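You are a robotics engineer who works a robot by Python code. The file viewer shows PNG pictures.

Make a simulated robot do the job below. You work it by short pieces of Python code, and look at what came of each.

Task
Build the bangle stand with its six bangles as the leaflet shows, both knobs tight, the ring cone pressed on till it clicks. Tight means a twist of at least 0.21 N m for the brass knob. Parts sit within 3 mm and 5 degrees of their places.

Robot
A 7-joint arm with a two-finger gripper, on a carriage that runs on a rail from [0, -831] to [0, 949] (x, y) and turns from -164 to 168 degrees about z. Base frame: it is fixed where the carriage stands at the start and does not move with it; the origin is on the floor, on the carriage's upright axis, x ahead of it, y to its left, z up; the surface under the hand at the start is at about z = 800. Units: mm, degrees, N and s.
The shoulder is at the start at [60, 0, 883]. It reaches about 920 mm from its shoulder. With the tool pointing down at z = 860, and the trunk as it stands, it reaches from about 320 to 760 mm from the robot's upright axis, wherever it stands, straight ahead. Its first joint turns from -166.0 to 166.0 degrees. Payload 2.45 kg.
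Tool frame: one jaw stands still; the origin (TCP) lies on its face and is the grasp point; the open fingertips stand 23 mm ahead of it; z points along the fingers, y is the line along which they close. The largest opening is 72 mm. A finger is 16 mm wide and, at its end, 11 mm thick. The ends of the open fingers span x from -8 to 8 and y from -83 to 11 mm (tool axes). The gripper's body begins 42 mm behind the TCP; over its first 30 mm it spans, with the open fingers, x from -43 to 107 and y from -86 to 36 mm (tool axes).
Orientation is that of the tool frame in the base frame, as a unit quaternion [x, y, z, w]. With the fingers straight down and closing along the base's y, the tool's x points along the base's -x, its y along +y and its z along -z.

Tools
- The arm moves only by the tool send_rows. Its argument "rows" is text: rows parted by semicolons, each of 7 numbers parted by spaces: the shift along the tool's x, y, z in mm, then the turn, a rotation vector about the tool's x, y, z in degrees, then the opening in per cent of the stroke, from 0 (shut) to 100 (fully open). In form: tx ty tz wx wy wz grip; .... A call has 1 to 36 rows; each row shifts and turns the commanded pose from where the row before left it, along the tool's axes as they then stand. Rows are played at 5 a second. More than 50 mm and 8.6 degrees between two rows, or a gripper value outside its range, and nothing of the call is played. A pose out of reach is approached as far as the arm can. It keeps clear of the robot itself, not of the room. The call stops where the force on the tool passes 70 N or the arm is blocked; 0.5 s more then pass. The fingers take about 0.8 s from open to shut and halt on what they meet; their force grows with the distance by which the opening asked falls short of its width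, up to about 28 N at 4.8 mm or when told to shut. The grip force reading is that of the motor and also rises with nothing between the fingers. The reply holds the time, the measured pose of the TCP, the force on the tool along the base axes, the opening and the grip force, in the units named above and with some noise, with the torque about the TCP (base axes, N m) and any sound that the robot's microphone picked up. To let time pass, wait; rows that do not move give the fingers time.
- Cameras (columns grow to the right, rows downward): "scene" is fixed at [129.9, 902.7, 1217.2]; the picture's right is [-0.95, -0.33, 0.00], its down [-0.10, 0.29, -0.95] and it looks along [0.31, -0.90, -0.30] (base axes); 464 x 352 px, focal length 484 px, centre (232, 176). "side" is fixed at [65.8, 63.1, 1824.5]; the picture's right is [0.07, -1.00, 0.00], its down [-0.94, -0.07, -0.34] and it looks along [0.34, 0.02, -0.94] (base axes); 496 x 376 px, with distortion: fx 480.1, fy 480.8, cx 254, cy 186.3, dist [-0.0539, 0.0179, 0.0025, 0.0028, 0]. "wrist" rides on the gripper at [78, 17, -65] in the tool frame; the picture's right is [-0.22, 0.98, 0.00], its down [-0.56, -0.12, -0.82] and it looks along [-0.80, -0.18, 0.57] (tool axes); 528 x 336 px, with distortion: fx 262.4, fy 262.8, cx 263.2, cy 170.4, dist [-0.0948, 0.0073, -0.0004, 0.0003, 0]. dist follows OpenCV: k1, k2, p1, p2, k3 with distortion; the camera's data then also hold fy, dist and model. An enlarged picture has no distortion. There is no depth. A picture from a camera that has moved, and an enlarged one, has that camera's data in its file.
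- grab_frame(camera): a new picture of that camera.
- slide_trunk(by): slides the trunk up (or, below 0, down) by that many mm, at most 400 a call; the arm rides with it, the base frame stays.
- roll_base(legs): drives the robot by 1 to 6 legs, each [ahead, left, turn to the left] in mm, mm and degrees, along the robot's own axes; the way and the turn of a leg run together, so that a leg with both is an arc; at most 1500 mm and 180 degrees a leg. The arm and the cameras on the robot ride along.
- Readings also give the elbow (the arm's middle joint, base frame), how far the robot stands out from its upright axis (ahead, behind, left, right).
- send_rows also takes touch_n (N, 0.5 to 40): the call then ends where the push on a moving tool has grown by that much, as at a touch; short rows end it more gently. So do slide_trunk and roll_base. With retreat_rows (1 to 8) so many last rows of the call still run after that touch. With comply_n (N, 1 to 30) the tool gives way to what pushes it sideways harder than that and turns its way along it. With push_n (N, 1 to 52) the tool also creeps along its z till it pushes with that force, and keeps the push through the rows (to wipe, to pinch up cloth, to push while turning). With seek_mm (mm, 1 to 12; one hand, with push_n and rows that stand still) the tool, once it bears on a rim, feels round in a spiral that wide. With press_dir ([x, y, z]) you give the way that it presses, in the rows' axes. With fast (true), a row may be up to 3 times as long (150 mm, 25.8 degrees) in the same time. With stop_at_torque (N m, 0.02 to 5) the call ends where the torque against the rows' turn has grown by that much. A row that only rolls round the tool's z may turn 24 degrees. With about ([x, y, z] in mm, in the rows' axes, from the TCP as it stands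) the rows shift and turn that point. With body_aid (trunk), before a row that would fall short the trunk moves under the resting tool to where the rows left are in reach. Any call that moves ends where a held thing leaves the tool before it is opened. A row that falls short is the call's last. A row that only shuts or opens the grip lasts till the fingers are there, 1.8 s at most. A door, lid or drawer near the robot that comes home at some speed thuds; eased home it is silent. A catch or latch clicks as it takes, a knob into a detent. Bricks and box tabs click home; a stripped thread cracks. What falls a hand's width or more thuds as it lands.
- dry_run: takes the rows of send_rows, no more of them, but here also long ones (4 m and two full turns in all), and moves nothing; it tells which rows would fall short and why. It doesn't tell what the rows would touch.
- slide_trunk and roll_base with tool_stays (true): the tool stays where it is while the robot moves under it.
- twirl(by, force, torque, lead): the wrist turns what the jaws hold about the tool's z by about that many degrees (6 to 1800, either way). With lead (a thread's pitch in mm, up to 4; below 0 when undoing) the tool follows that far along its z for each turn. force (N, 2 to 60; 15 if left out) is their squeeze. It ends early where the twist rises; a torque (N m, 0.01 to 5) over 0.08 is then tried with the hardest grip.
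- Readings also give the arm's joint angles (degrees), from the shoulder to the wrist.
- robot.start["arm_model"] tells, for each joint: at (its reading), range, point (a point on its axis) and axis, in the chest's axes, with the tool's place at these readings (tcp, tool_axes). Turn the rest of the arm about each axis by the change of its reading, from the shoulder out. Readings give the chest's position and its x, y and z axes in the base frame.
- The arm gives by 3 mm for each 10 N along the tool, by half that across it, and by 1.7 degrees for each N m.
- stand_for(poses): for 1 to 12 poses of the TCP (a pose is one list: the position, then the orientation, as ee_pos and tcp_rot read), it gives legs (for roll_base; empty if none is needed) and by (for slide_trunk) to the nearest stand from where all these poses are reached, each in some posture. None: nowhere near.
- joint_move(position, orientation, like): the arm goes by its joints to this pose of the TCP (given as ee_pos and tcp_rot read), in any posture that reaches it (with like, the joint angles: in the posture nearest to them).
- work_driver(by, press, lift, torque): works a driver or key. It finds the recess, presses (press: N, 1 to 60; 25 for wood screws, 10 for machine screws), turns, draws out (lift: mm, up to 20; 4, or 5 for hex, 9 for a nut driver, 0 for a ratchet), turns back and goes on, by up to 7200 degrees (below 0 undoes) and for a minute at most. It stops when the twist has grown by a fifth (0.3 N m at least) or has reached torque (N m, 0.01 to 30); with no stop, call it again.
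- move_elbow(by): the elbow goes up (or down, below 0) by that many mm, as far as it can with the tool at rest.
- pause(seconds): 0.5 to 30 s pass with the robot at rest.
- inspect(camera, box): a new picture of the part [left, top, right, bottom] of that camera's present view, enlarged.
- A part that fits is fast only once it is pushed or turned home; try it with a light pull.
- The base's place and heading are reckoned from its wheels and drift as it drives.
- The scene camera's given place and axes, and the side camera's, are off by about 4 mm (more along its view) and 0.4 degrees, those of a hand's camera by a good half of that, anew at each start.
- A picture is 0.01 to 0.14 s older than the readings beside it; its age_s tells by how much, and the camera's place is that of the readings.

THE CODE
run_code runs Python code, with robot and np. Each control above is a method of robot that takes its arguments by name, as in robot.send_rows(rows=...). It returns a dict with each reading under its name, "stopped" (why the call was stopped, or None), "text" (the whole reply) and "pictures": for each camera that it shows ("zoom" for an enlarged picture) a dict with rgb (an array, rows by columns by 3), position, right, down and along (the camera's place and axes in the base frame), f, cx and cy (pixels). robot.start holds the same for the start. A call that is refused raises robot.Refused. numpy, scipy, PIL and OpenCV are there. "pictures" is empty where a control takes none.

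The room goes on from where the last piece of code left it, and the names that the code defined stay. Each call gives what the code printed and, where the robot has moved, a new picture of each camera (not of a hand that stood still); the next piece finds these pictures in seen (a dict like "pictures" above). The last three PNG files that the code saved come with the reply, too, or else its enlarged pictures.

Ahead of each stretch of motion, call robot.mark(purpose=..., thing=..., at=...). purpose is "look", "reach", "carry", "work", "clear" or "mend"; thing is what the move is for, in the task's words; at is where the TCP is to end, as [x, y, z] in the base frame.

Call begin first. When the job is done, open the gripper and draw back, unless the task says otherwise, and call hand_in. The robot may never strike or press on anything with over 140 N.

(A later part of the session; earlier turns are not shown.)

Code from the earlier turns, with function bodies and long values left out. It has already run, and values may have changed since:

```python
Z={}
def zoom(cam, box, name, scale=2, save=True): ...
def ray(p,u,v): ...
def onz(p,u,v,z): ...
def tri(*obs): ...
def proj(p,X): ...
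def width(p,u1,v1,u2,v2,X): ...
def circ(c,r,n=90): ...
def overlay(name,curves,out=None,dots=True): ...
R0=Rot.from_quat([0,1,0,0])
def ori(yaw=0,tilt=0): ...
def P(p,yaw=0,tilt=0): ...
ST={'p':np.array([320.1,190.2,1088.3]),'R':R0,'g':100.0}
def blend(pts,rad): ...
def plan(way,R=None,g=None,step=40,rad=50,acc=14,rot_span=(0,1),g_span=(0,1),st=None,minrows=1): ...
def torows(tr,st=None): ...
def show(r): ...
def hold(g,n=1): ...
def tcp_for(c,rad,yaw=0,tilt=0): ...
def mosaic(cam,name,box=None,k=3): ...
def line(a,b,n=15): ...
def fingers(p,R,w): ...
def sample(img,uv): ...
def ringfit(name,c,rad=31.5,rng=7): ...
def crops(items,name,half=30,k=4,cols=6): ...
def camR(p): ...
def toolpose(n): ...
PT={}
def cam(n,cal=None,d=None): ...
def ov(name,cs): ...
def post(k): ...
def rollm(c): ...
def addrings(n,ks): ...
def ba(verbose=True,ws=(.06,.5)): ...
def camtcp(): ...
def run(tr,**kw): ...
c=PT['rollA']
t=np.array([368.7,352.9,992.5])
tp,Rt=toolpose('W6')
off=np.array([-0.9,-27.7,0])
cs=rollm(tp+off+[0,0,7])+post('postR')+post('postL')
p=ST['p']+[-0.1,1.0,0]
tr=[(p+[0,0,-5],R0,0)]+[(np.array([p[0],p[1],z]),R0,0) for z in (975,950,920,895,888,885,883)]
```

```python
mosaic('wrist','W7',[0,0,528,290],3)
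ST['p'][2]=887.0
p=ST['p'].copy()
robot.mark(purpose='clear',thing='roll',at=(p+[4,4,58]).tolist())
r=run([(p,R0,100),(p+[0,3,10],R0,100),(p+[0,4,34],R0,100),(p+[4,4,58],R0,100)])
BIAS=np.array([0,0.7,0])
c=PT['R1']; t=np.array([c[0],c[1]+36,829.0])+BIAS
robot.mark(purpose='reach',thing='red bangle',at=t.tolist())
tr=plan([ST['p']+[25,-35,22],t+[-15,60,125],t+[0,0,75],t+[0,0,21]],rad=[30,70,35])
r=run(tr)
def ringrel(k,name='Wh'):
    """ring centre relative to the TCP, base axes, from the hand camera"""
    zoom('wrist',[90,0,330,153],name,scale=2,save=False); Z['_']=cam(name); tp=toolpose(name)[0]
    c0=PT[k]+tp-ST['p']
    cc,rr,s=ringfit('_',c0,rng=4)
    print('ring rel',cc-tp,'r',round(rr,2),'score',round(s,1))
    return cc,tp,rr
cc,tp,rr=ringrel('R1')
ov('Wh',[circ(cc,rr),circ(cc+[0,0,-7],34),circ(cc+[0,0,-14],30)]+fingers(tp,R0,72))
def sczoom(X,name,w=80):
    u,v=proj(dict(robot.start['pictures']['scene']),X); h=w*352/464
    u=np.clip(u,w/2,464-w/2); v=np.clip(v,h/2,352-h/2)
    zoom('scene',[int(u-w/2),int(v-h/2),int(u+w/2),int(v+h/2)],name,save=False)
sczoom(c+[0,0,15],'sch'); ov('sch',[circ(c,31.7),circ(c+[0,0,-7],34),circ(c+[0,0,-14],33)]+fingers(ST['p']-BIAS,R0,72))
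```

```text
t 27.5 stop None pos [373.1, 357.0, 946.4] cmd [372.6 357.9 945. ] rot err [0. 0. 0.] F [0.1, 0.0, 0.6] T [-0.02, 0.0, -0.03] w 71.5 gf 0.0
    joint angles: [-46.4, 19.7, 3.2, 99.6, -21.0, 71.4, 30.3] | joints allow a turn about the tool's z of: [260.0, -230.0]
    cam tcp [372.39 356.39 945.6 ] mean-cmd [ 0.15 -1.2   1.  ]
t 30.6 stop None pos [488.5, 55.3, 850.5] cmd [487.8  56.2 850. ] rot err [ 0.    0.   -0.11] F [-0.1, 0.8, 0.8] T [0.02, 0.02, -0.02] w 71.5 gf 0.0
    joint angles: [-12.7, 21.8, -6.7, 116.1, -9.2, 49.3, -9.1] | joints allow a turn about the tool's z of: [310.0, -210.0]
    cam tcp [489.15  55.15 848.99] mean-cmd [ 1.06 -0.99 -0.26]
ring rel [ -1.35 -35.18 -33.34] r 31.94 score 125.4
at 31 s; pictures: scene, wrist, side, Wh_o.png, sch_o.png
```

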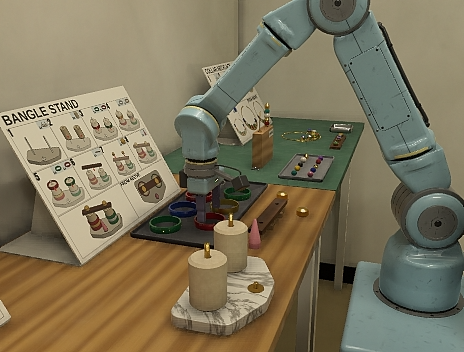

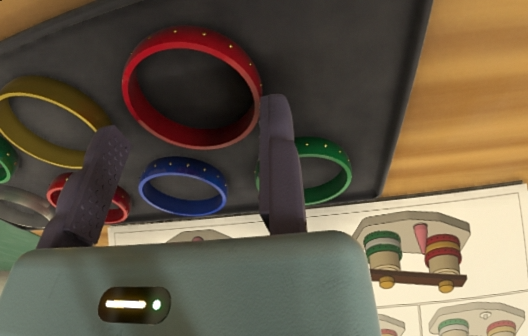

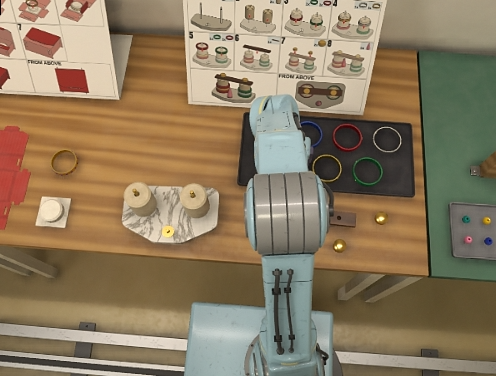

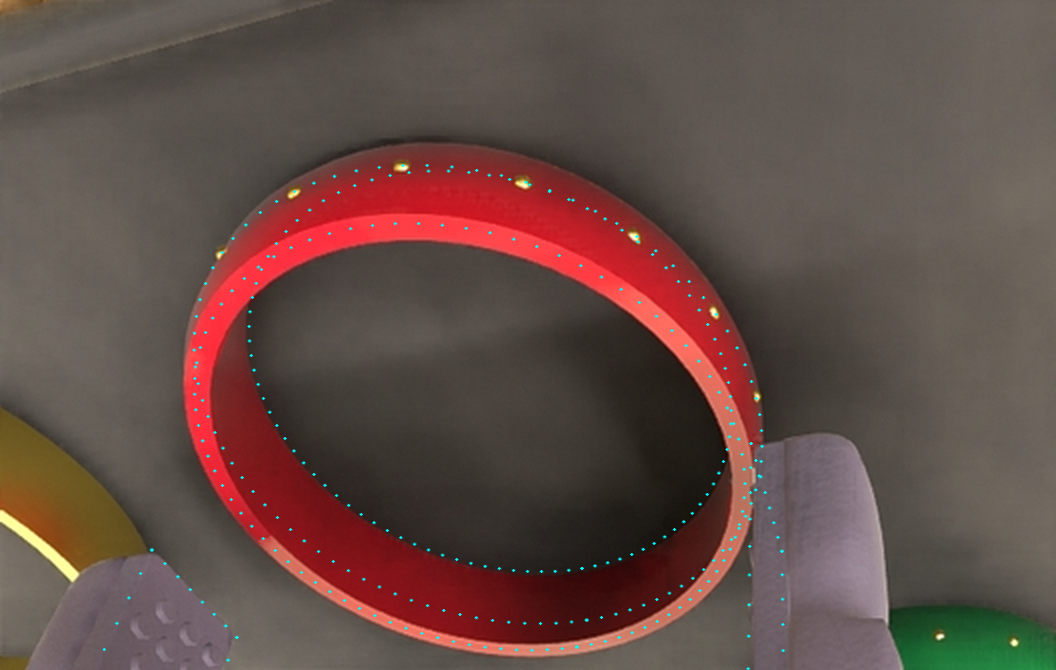

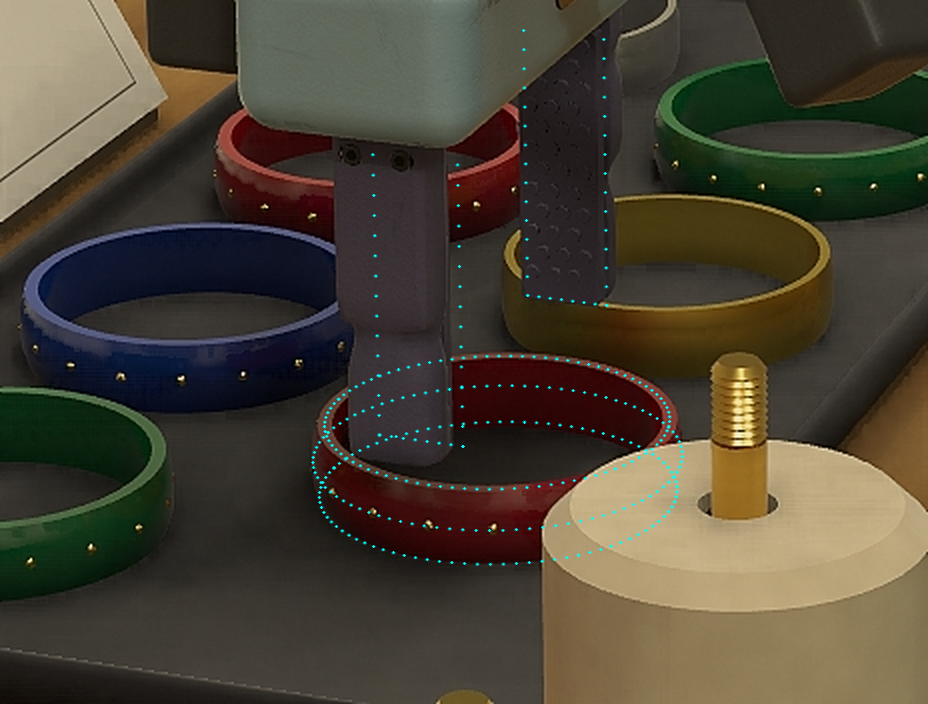

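```python
BIAS=np.array([-1.1,1.3,0])
def grab_ring(rel,g=89):
    p=ST['p']+[rel[0],rel[1]+35.7,0]; t=np.array([p[0],p[1],829.3])
    r=run([(p+[0,0,-5],R0,100),(t,R0,100)],touch_n=5)
    if r['stopped']: return r
    return run([(t,R0,g)])
r=grab_ring(cc-tp)
cc,tp,rr=ringrel('R1')
ov('Wh',[circ(cc,rr),circ(cc+[0,0,-7],34),circ(cc+[0,0,-14],30)]+fingers(tp,R0,r['gripper_width']))
zoom('side',[118,170,222,250],'sd_st',save=False)
ov('sd_st',[circ([*PT[k][:2],888.5],28) for k in('postL','postR')]+[circ(PT[k],2.8,12) for k in('postL','postR','peg')])
```

```text
t 31.9 stop None pos [487.9, 55.0, 831.2] cmd [486.4  56.7 829.3] rot err [ 0.    0.   -0.11] F [0.1, -0.4, 0.3] T [-0.02, 0.02, -0.02] w 71.5 gf 0.1
    joint angles: [-12.6, 23.7, -6.4, 117.5, -7.7, 45.4, -8.2] | joints allow a turn about the tool's z of: [310.0, -210.0]
    cam tcp [487.24  55.52 829.05] mean-cmd [ 1.15 -1.48  0.83]
t 32.6 stop None pos [487.9, 55.0, 831.1] cmd [486.4  56.7 829.3] rot err [ 0.    0.   -0.11] F [0.1, -0.7, -0.1] T [0.01, 0.0, 0.01] w 67.2 gf 18.2
    mean force: [0.28, -0.01, 0.01] | joint angles: [-12.6, 23.7, -6.4, 117.5, -7.7, 45.3, -8.2] | joints allow a turn about the tool's z of: [310.0, -210.0]
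    cam tcp [487.23  55.53 828.95] mean-cmd [ 1.15 -1.47  0.72]
ring rel [ -1.68 -33.87 -12.64] r 31.05 score 69.3
at 33 s; pictures: scene, wrist, side, Wh_o.png, sd_st_o.png
```

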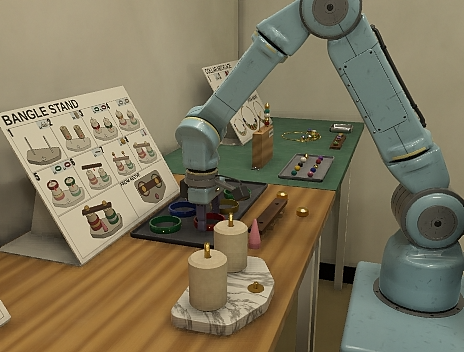

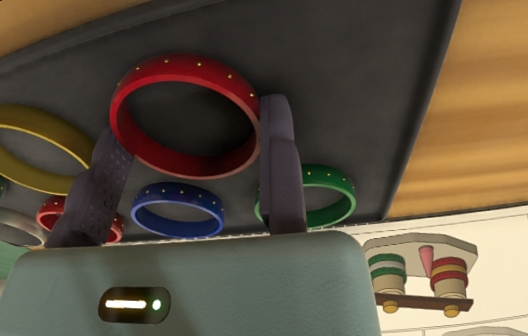

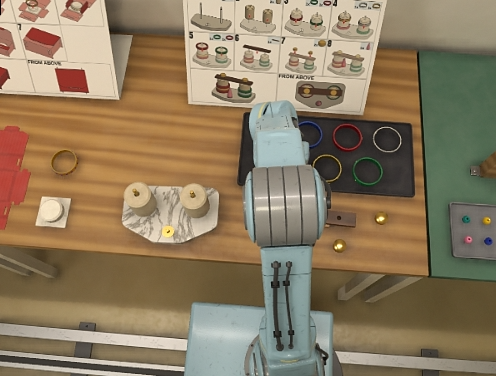

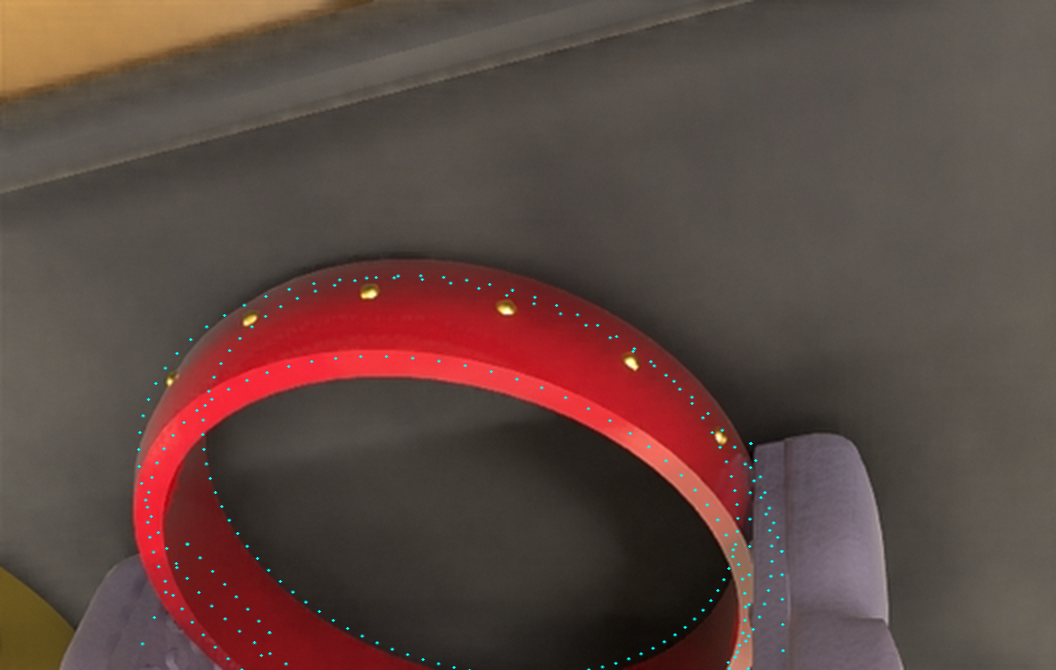

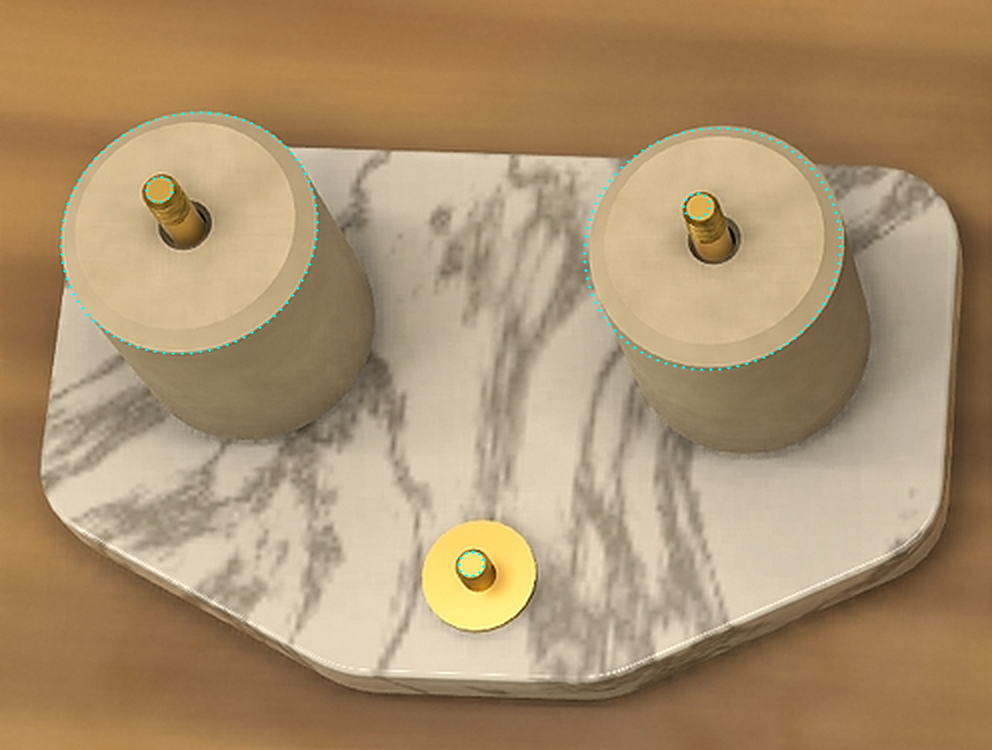

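```python
def ringrel(k,name='Wh',rel=None):
    zoom('wrist',[50,10,370,214],name,scale=2,save=False); Z['_']=cam(name); tp=toolpose(name)[0]
    c0=PT[k]+tp-ST['p'] if rel is None else tp+np.array(rel)
    cc,rr,s=ringfit('_',c0,rng=4)
    print('ring rel',cc-tp,'r',round(rr,2),'score',round(s,1))
    return cc,tp,rr
def carry_ring(thing,pk,rad=33.7):
    p=ST['p']; t=np.array([PT[pk][0],PT[pk][1]+rad,925])+BIAS
    robot.mark(purpose='carry',thing=thing,at=[t[0],t[1],877.0])
    d=(t-p)*[1,1,0]
    f=np.clip((165-p[1])/d[1],0.15,0.7)
    tr=plan([[p[0],p[1],885],[p[0]+d[0]*f*0.8,p[1]+d[1]*f,975],[t[0],t[1],975],t],rad=[45,60,28])
    r=run(tr)
    cc,tp,rr=ringrel(None,rel=[0,-rad,-12.8])
    c=PT[pk]+tp-(ST['p']-BIAS)
    ov('Wh',[circ(cc,rr),circ(c,2.8,14),circ(c+[0,0,-23.5],24),circ(c+[0,0,-27.5],28)])
    sczoom(PT[pk]+[0,0,-15],'sch'); c=PT[pk]
    ov('sch',[circ([c[0],c[1],925-12.8],31.7),circ(c+[0,0,-27.5],28)])
    return r
r=carry_ring('red bangle','postL')
```

```text
t 35.9 stop None pos [368.5, 359.9, 925.2] cmd [367.6 359.7 925. ] rot err [ 0.    0.   -0.11] F [0.2, 0.1, 0.4] T [0.02, 0.02, 0.01] w 67.2 gf 18.4
    joint angles: [-45.1, 20.7, 5.7, 101.9, -20.8, 67.4, 33.3] | joints allow a turn about the tool's z of: [260.0, -230.0]
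    cam tcp [366.99 359.44 924.07] mean-cmd [ 0.1  -0.01 -0.37]
ring rel [ -0.92 -35.62 -12.8 ] r 31.7 score 10.2
at 36 s; pictures: scene, wrist, side, Wh_o.png, sch_o.png
```

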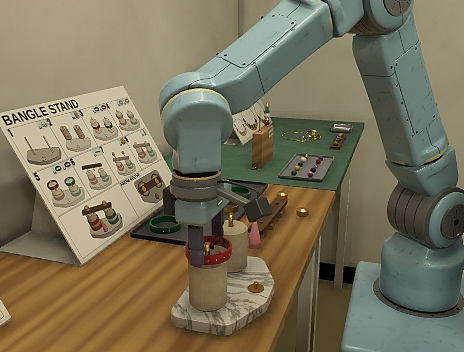

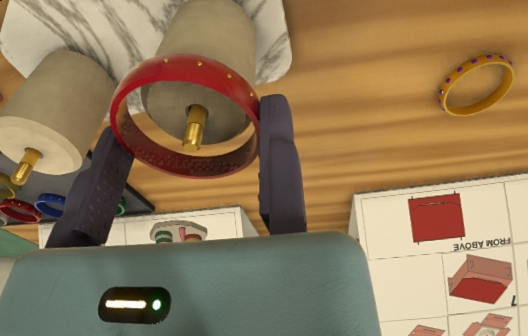

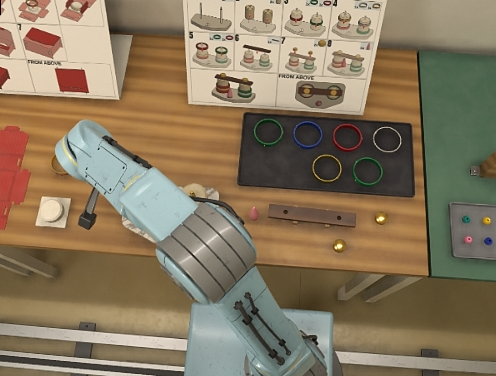

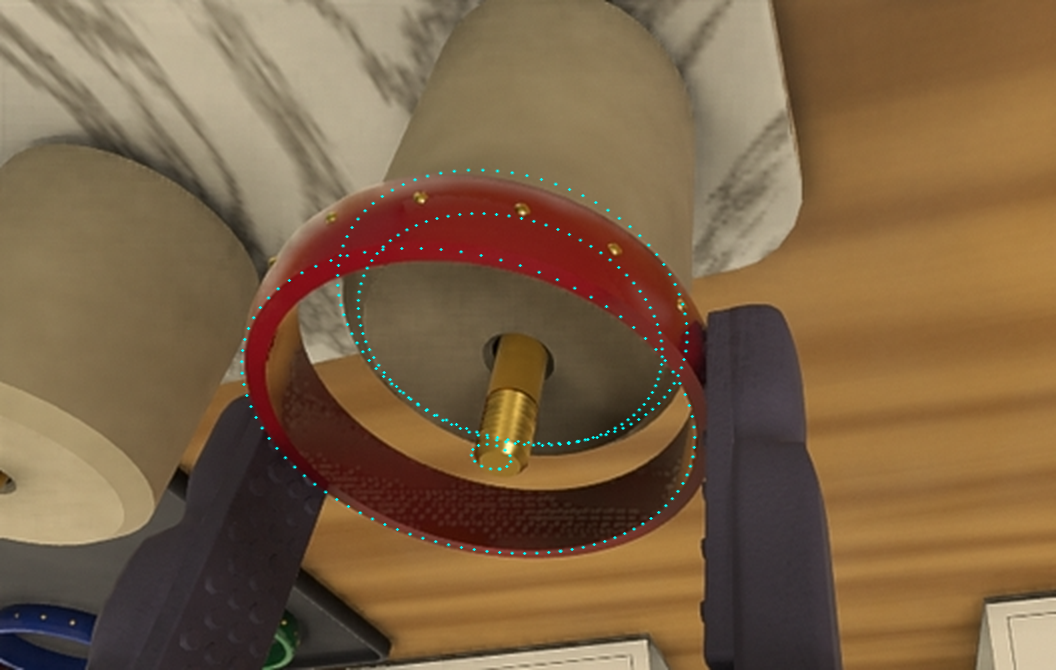

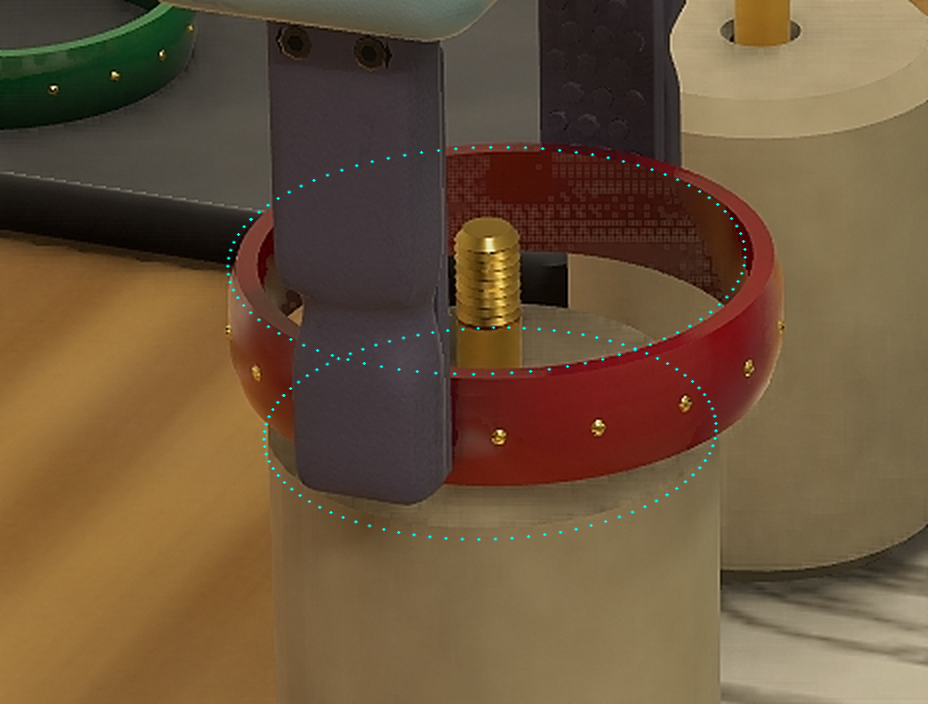

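```python
def lower_ring(d,z=878):
    p=ST['p']+[d[0],d[1],0]; g=ST['g']
    return run([(p+[0,0,-4],R0,g),(np.array([p[0],p[1],900]),R0,g),(np.array([p[0],p[1],z]),R0,g)],touch_n=4)
r=lower_ring([1.5,0.9])
if not r['stopped']:
    robot.mark(purpose='clear',thing='red bangle',at=(ST['p']+[0,2,70]).tolist())
    r=run([(ST['p']+[0,1.5,0],R0,100),(ST['p']+[0,1.5,0],R0,100)])
zoom('scene',[160,215,280,335],'a')
```

```text
t 38.2 stop None pos [369.0, 360.8, 878.7] cmd [369.1 360.6 878. ] rot err [0. 0. 0.] F [0.2, -0.4, -0.5] T [0.0, -0.01, 0.03] w 67.2 gf 18.8
    joint angles: [-46.6, 24.3, 3.6, 105.5, -17.6, 58.7, 35.4] | joints allow a turn about the tool's z of: [260.0, -240.0]
    cam tcp [370.42 360.98 877.01] mean-cmd [ 0.56  0.32 -0.15]
t 38.7 stop None pos [370.5, 361.8, 878.6] cmd [369.1 362.1 878. ] rot err [0. 0. 0.] F [0.2, 0.4, 0.4] T [0.02, 0.03, -0.02] w 71.9 gf 0.1
    joint angles: [-46.7, 24.4, 3.6, 105.3, -17.7, 58.8, 35.6] | joints allow a turn about the tool's z of: [260.0, -240.0]
    cam tcp [370.43 361.73 877.15] mean-cmd [ 1.32 -0.31 -0.13]
at 39 s; pictures: scene, wrist, side, a.png
```

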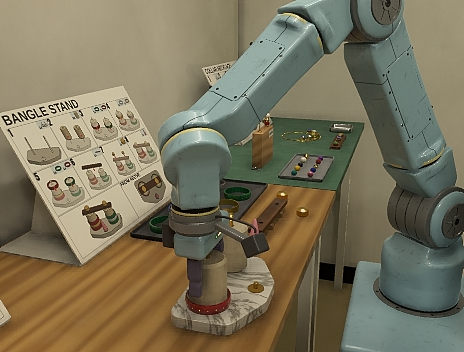

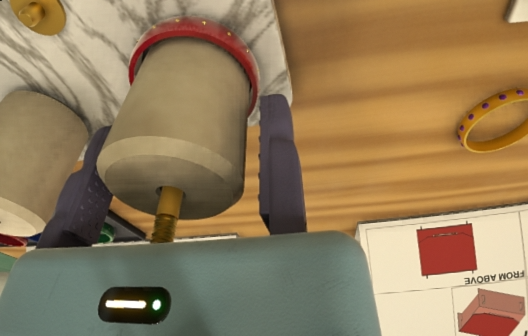

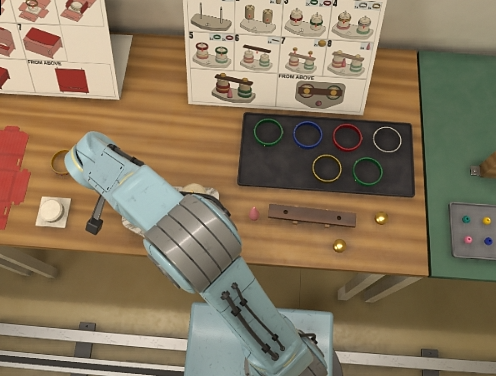

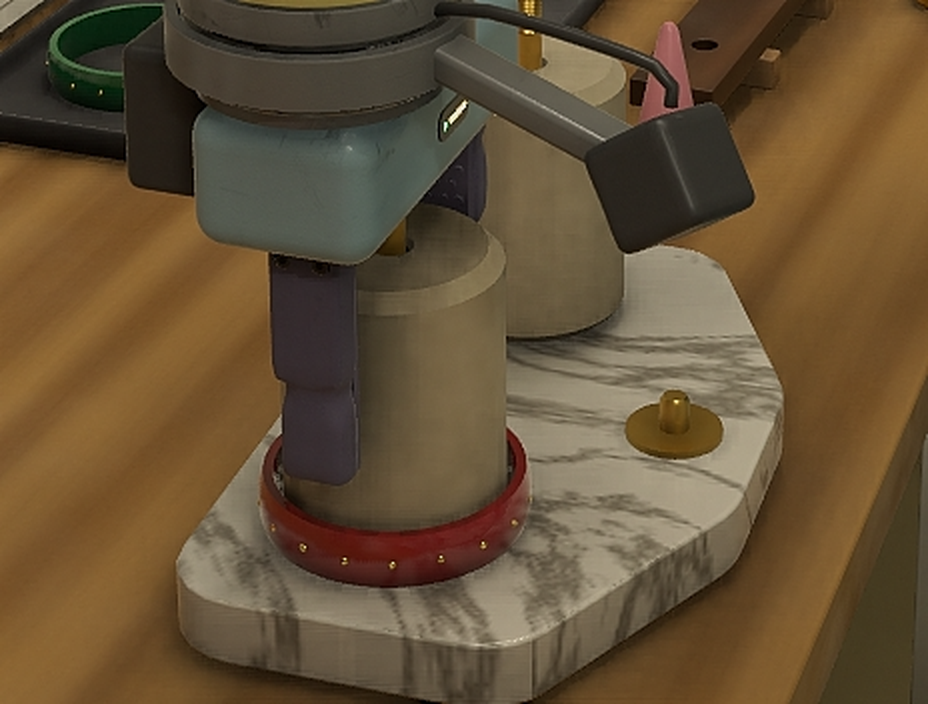

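```python
def go_ring(thing,k):
    p=ST['p'].copy(); c=PT[k]; t=np.array([c[0],c[1]+35.7,829.3])+np.array([-1.0,1.3,0])
    tr=plan([[p[0],p[1],972],t+[-15,55,130],t+[0,0,75],t+[0,0,21]],rad=[40,70,35],g=100)
    robot.mark(purpose='reach',thing=thing,at=t.tolist())
    r=run(tr)
    cc,tp,rr=ringrel(k)
    ov('Wh',[circ(cc,rr),circ(cc+[0,0,-14],30)]+fingers(tp,R0,72))
    return cc-tp
rel=go_ring('green bangle','G1')
```

```text
t 42.2 stop None pos [567.5, 103.2, 849.9] cmd [568.7 102.8 850.3] rot err [0.11 0.   0.  ] F [0.4, 0.5, -0.6] T [-0.01, 0.01, 0.0] w 71.9 gf 0.1
    joint angles: [-13.6, 31.6, -3.0, 98.2, -13.6, 58.7, -6.0] | joints allow a turn about the tool's z of: [290.0, -200.0]
    cam tcp [569.   102.61 849.59] mean-cmd [-0.41  0.1  -0.56]
ring rel [  1.2  -37.63 -33.64] r 32.06 score 57.9
at 42 s; pictures: scene, wrist, side, Wh_o.png
```

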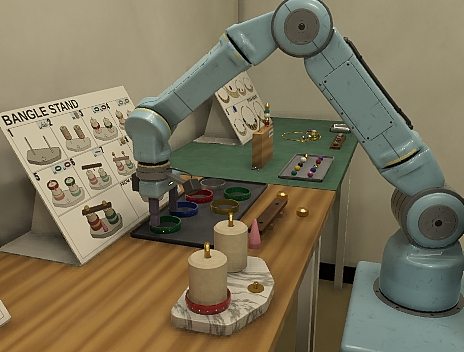

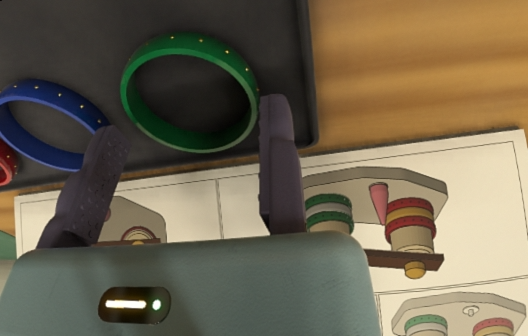

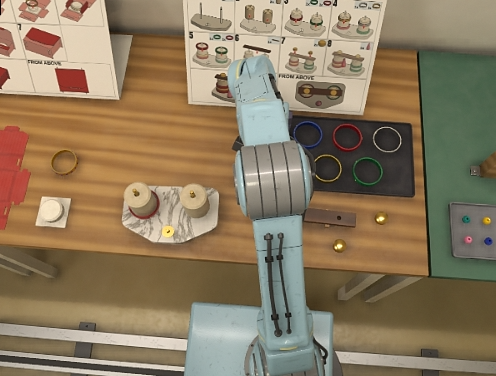

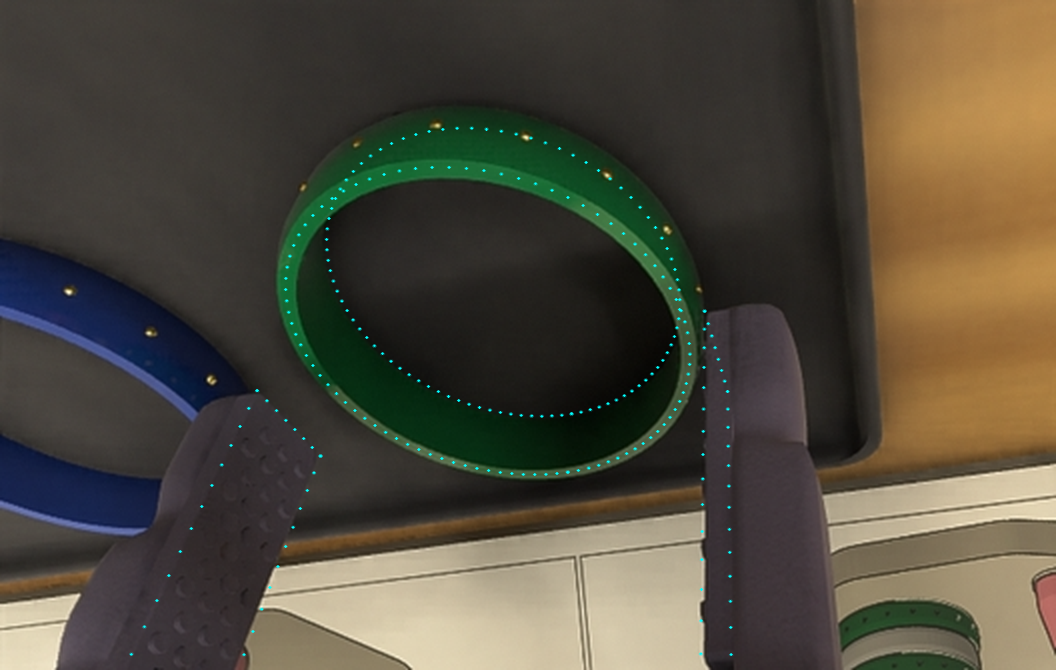

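```python
CB=np.array([-78.07,17.43,65])
def resc(rel,rr,true): return CB+(rel-CB)*true/rr
r=grab_ring(resc(rel,32.06,31.8))
if not r['stopped'] and r['gripper_force']>10:
    BIAS=np.array([0,1.0,0])
    r=carry_ring('green bangle','postR')
```

```text
t 43.4 stop None pos [568.5, 101.3, 829.9] cmd [569.2 101.3 829.3] rot err [0. 0. 0.] F [-0.1, 0.1, 0.1] T [-0.03, 0.01, -0.02] w 71.9 gf 0.0
    joint angles: [-13.2, 33.2, -2.9, 99.3, -12.6, 55.5, -5.3] | joints allow a turn about the tool's z of: [290.0, -200.0]
    cam tcp [569.6  100.61 830.69] mean-cmd [-0.17 -0.36  0.99]
t 44.3 stop None pos [568.6, 101.5, 828.8] cmd [569.2 101.3 829.3] rot err [ 0.    0.   -0.11] F [0.4, -0.5, 0.0] T [0.01, 0.0, -0.04] w 67.3 gf 18.0
    mean force: [-0.23, 0.31, 0.04] | joint angles: [-13.2, 33.3, -2.9, 99.3, -12.5, 55.3, -5.3] | joints allow a turn about the tool's z of: [290.0, -200.0]
    cam tcp [569.76 100.94 827.63] mean-cmd [-0.04 -0.1  -1.09]
t 47.1 stop None pos [374.3, 243.0, 925.3] cmd [373.9 244.4 925. ] rot err [ 0.    0.   -0.11] F [0.4, 0.7, -0.8] T [0.01, -0.02, 0.0] w 67.3 gf 17.9
    joint angles: [-34.3, 11.3, 4.0, 116.4, -17.4, 61.3, 22.3] | joints allow a turn about the tool's z of: [160.0, -230.0]
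    cam tcp [374.68 243.03 925.15] mean-cmd [ 0.6  -1.34  0.23]
ring rel [  1.98 -32.79 -12.8 ] r 32.11 score 15.6
at 47 s; pictures: scene, wrist, side, Wh_o.png, sch_o.png
```

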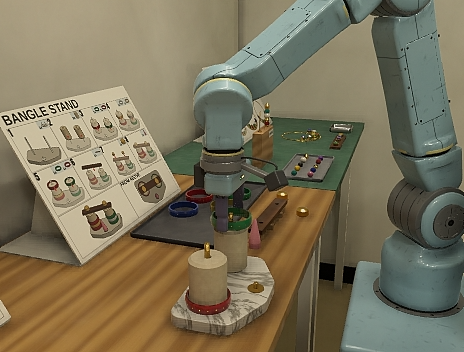

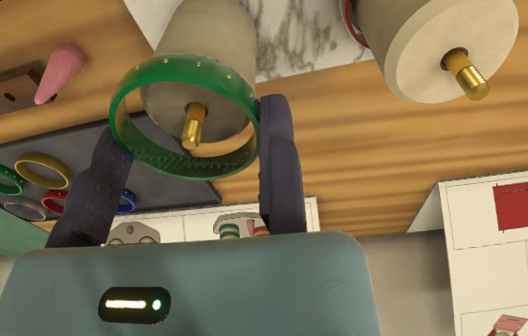

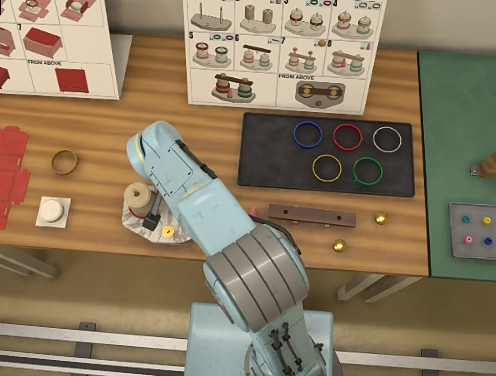

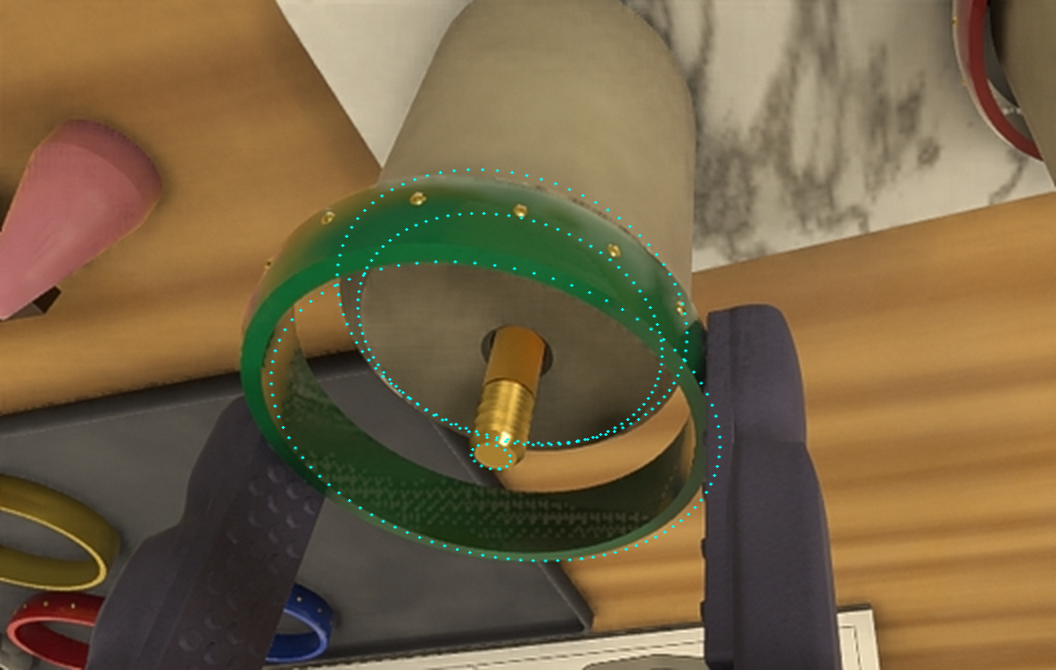

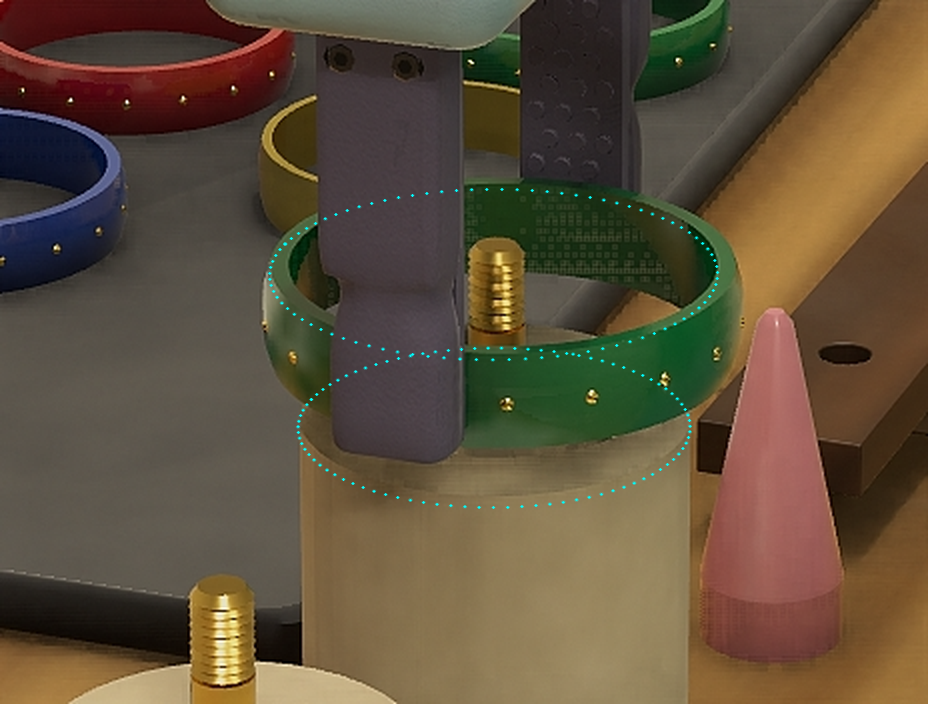

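```python
def place_ring(thing,d,z=878):
    r=lower_ring(d,z)
    if r['stopped']: return False
    robot.mark(purpose='clear',thing=thing,at=(ST['p']+[0,1.5,0]).tolist())
    r=run([(ST['p']+[0,0.5,0],R0,100),(ST['p']+[0,1.5,0],R0,100)])
    return True
if place_ring('green bangle',[0.7,0.6]):
    rel=go_ring('gold bangle','Go')
zoom('scene',[160,205,290,335],'a'); zoom('side',[118,170,222,250],'b')
```

```text
t 49.5 stop None pos [374.3, 244.8, 879.0] cmd [374.6 245.  878. ] rot err [0. 0. 0.] F [-0.4, 0.8, -0.2] T [0.03, 0.02, 0.01] w 67.3 gf 17.9
    joint angles: [-34.5, 15.4, 3.9, 120.3, -15.1, 51.6, 25.8] | joints allow a turn about the tool's z of: [280.0, -240.0]
    cam tcp [374.17 243.96 877.26] mean-cmd [-0.36 -0.57  0.13]
t 50.5 stop None pos [375.0, 244.8, 878.2] cmd [374.6 246.5 878. ] rot err [0. 0. 0.] F [0.1, -0.2, -0.2] T [-0.03, -0.03, -0.02] w 72.3 gf 0.1
    joint angles: [-34.6, 15.6, 4.0, 120.1, -15.1, 51.7, 25.9] | joints allow a turn about the tool's z of: [280.0, -240.0]
    cam tcp [375.67 246.15 877.47] mean-cmd [ 0.74 -0.98 -0.17]
t 53.7 stop None pos [487.0, -34.9, 849.4] cmd [487.1 -35.3 850.3] rot err [ 0.11  0.   -0.11] F [-0.6, -0.7, 0.7] T [0.01, 0.0, 0.05] w 72.3 gf 0.0
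    joint angles: [-4.6, 21.7, -11.7, 116.7, -6.4, 49.2, -23.9] | joints allow a turn about the tool's z of: [320.0, -190.0]
    cam tcp [486.54 -36.23 848.82] mean-cmd [-0.32 -0.22 -1.19]
ring rel [  0.62 -37.1  -33.68] r 31.62 score 151.9
at 54 s; pictures: scene, wrist, side, Wh_o.png, a.png, b.png
```

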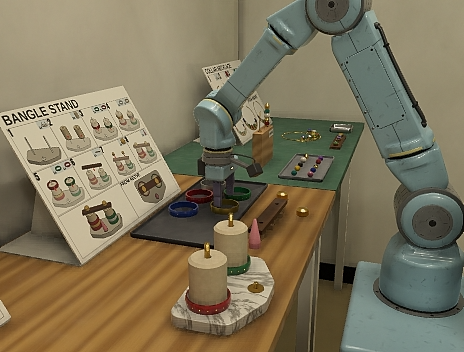

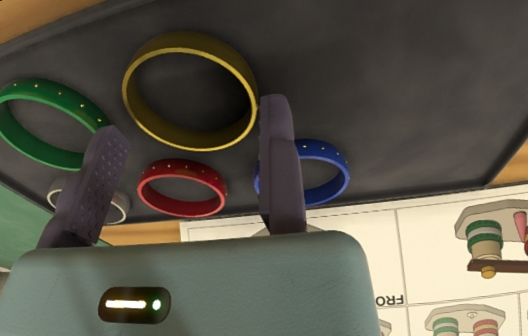

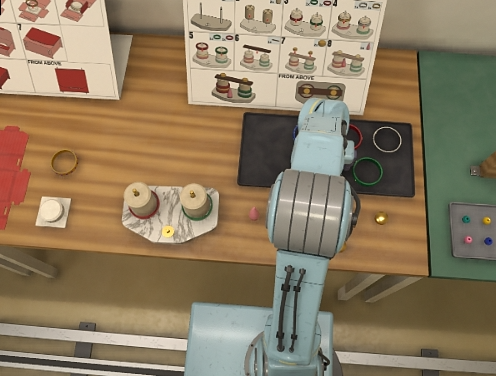

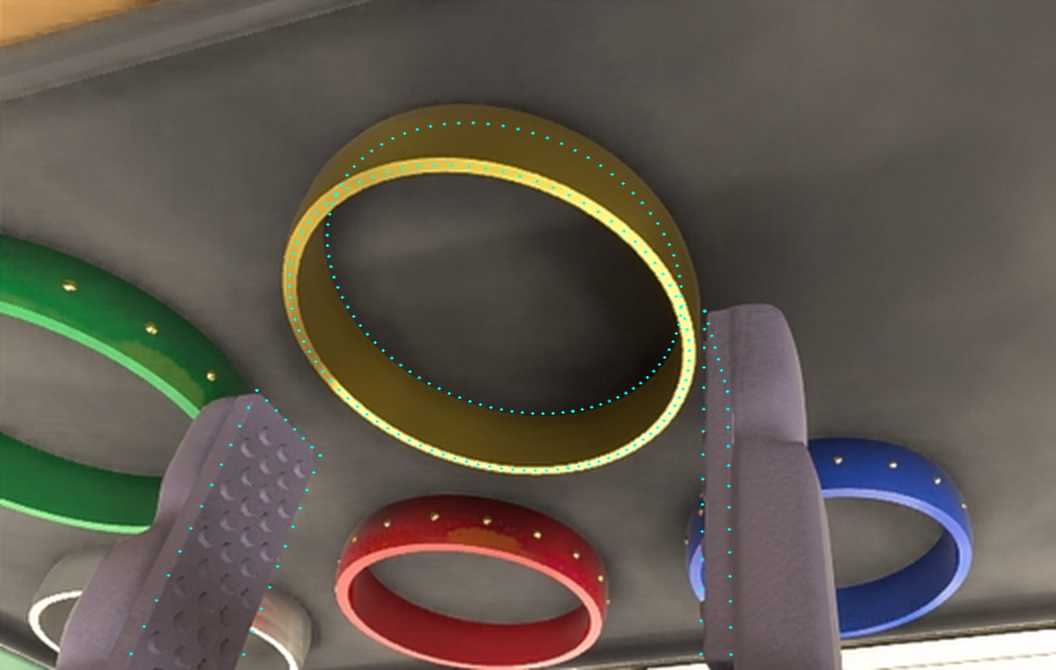

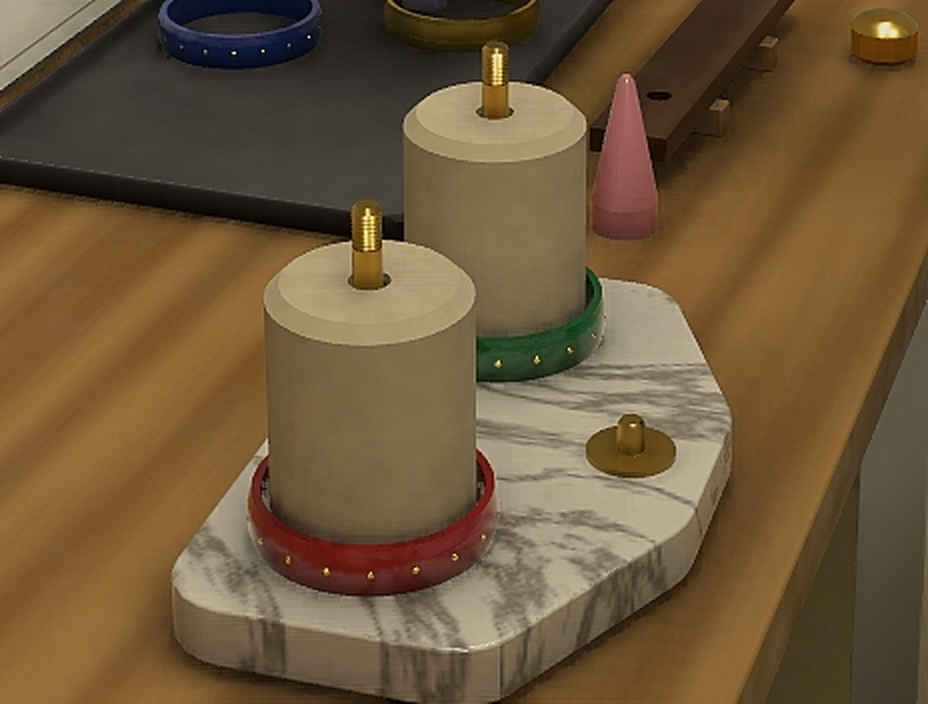

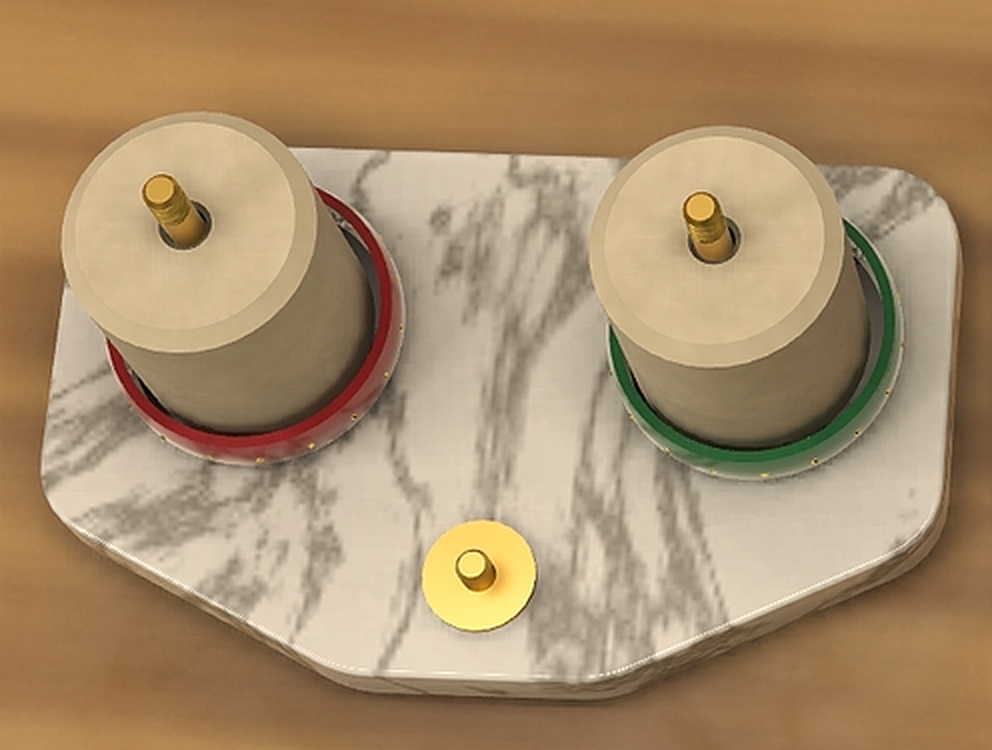

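```python
r=grab_ring(resc(rel,31.62,31.4)-[0,0.7,0],g=86)
if not r['stopped'] and r['gripper_force']>10:
    BIAS=np.array([0.4,1.8,0])
    r=carry_ring('gold bangle','postL',rad=r['gripper_width']/2+0.1)
```

```text
t 55.1 stop None pos [486.6, -36.2, 830.0] cmd [487.2 -37.1 829.3] rot err [ 0.    0.   -0.11] F [-0.6, 0.4, 0.0] T [0.0, 0.0, 0.01] w 72.3 gf 0.1
    joint angles: [-4.0, 23.7, -11.2, 118.0, -4.6, 45.3, -23.6] | joints allow a turn about the tool's z of: [320.0, -200.0]
    cam tcp [486.36 -36.57 830.52] mean-cmd [-0.68  0.68  0.96]
t 56.1 stop None pos [486.6, -36.2, 829.8] cmd [487.2 -37.1 829.3] rot err [ 0.    0.   -0.11] F [-0.1, -0.8, 0.3] T [-0.02, 0.01, -0.02] w 65.1 gf 16.6
    mean force: [-0.22, -0.01, -0.02] | joint angles: [-4.0, 23.7, -11.2, 118.0, -4.6, 45.3, -23.6] | joints allow a turn about the tool's z of: [320.0, -200.0]
    cam tcp [486.27 -36.49 830.34] mean-cmd [-0.73  0.72  0.77]
t 59.7 stop None pos [368.9, 359.8, 924.3] cmd [369.1 359.1 925. ] rot err [ 0.11  0.   -0.11] F [0.6, 0.1, -0.8] T [0.03, -0.02, 0.02] w 65.1 gf 16.7
    joint angles: [-45.4, 20.9, 5.0, 101.8, -20.5, 67.3, 32.8] | joints allow a turn about the tool's z of: [260.0, -230.0]
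    cam tcp [369.79 359.06 923.71] mean-cmd [ 0.19  0.3  -0.99]
ring rel [ -0.18 -34.37 -12.8 ] r 32.08 score 19.1
at 60 s; pictures: scene, wrist, side, Wh_o.png, sch_o.png
```

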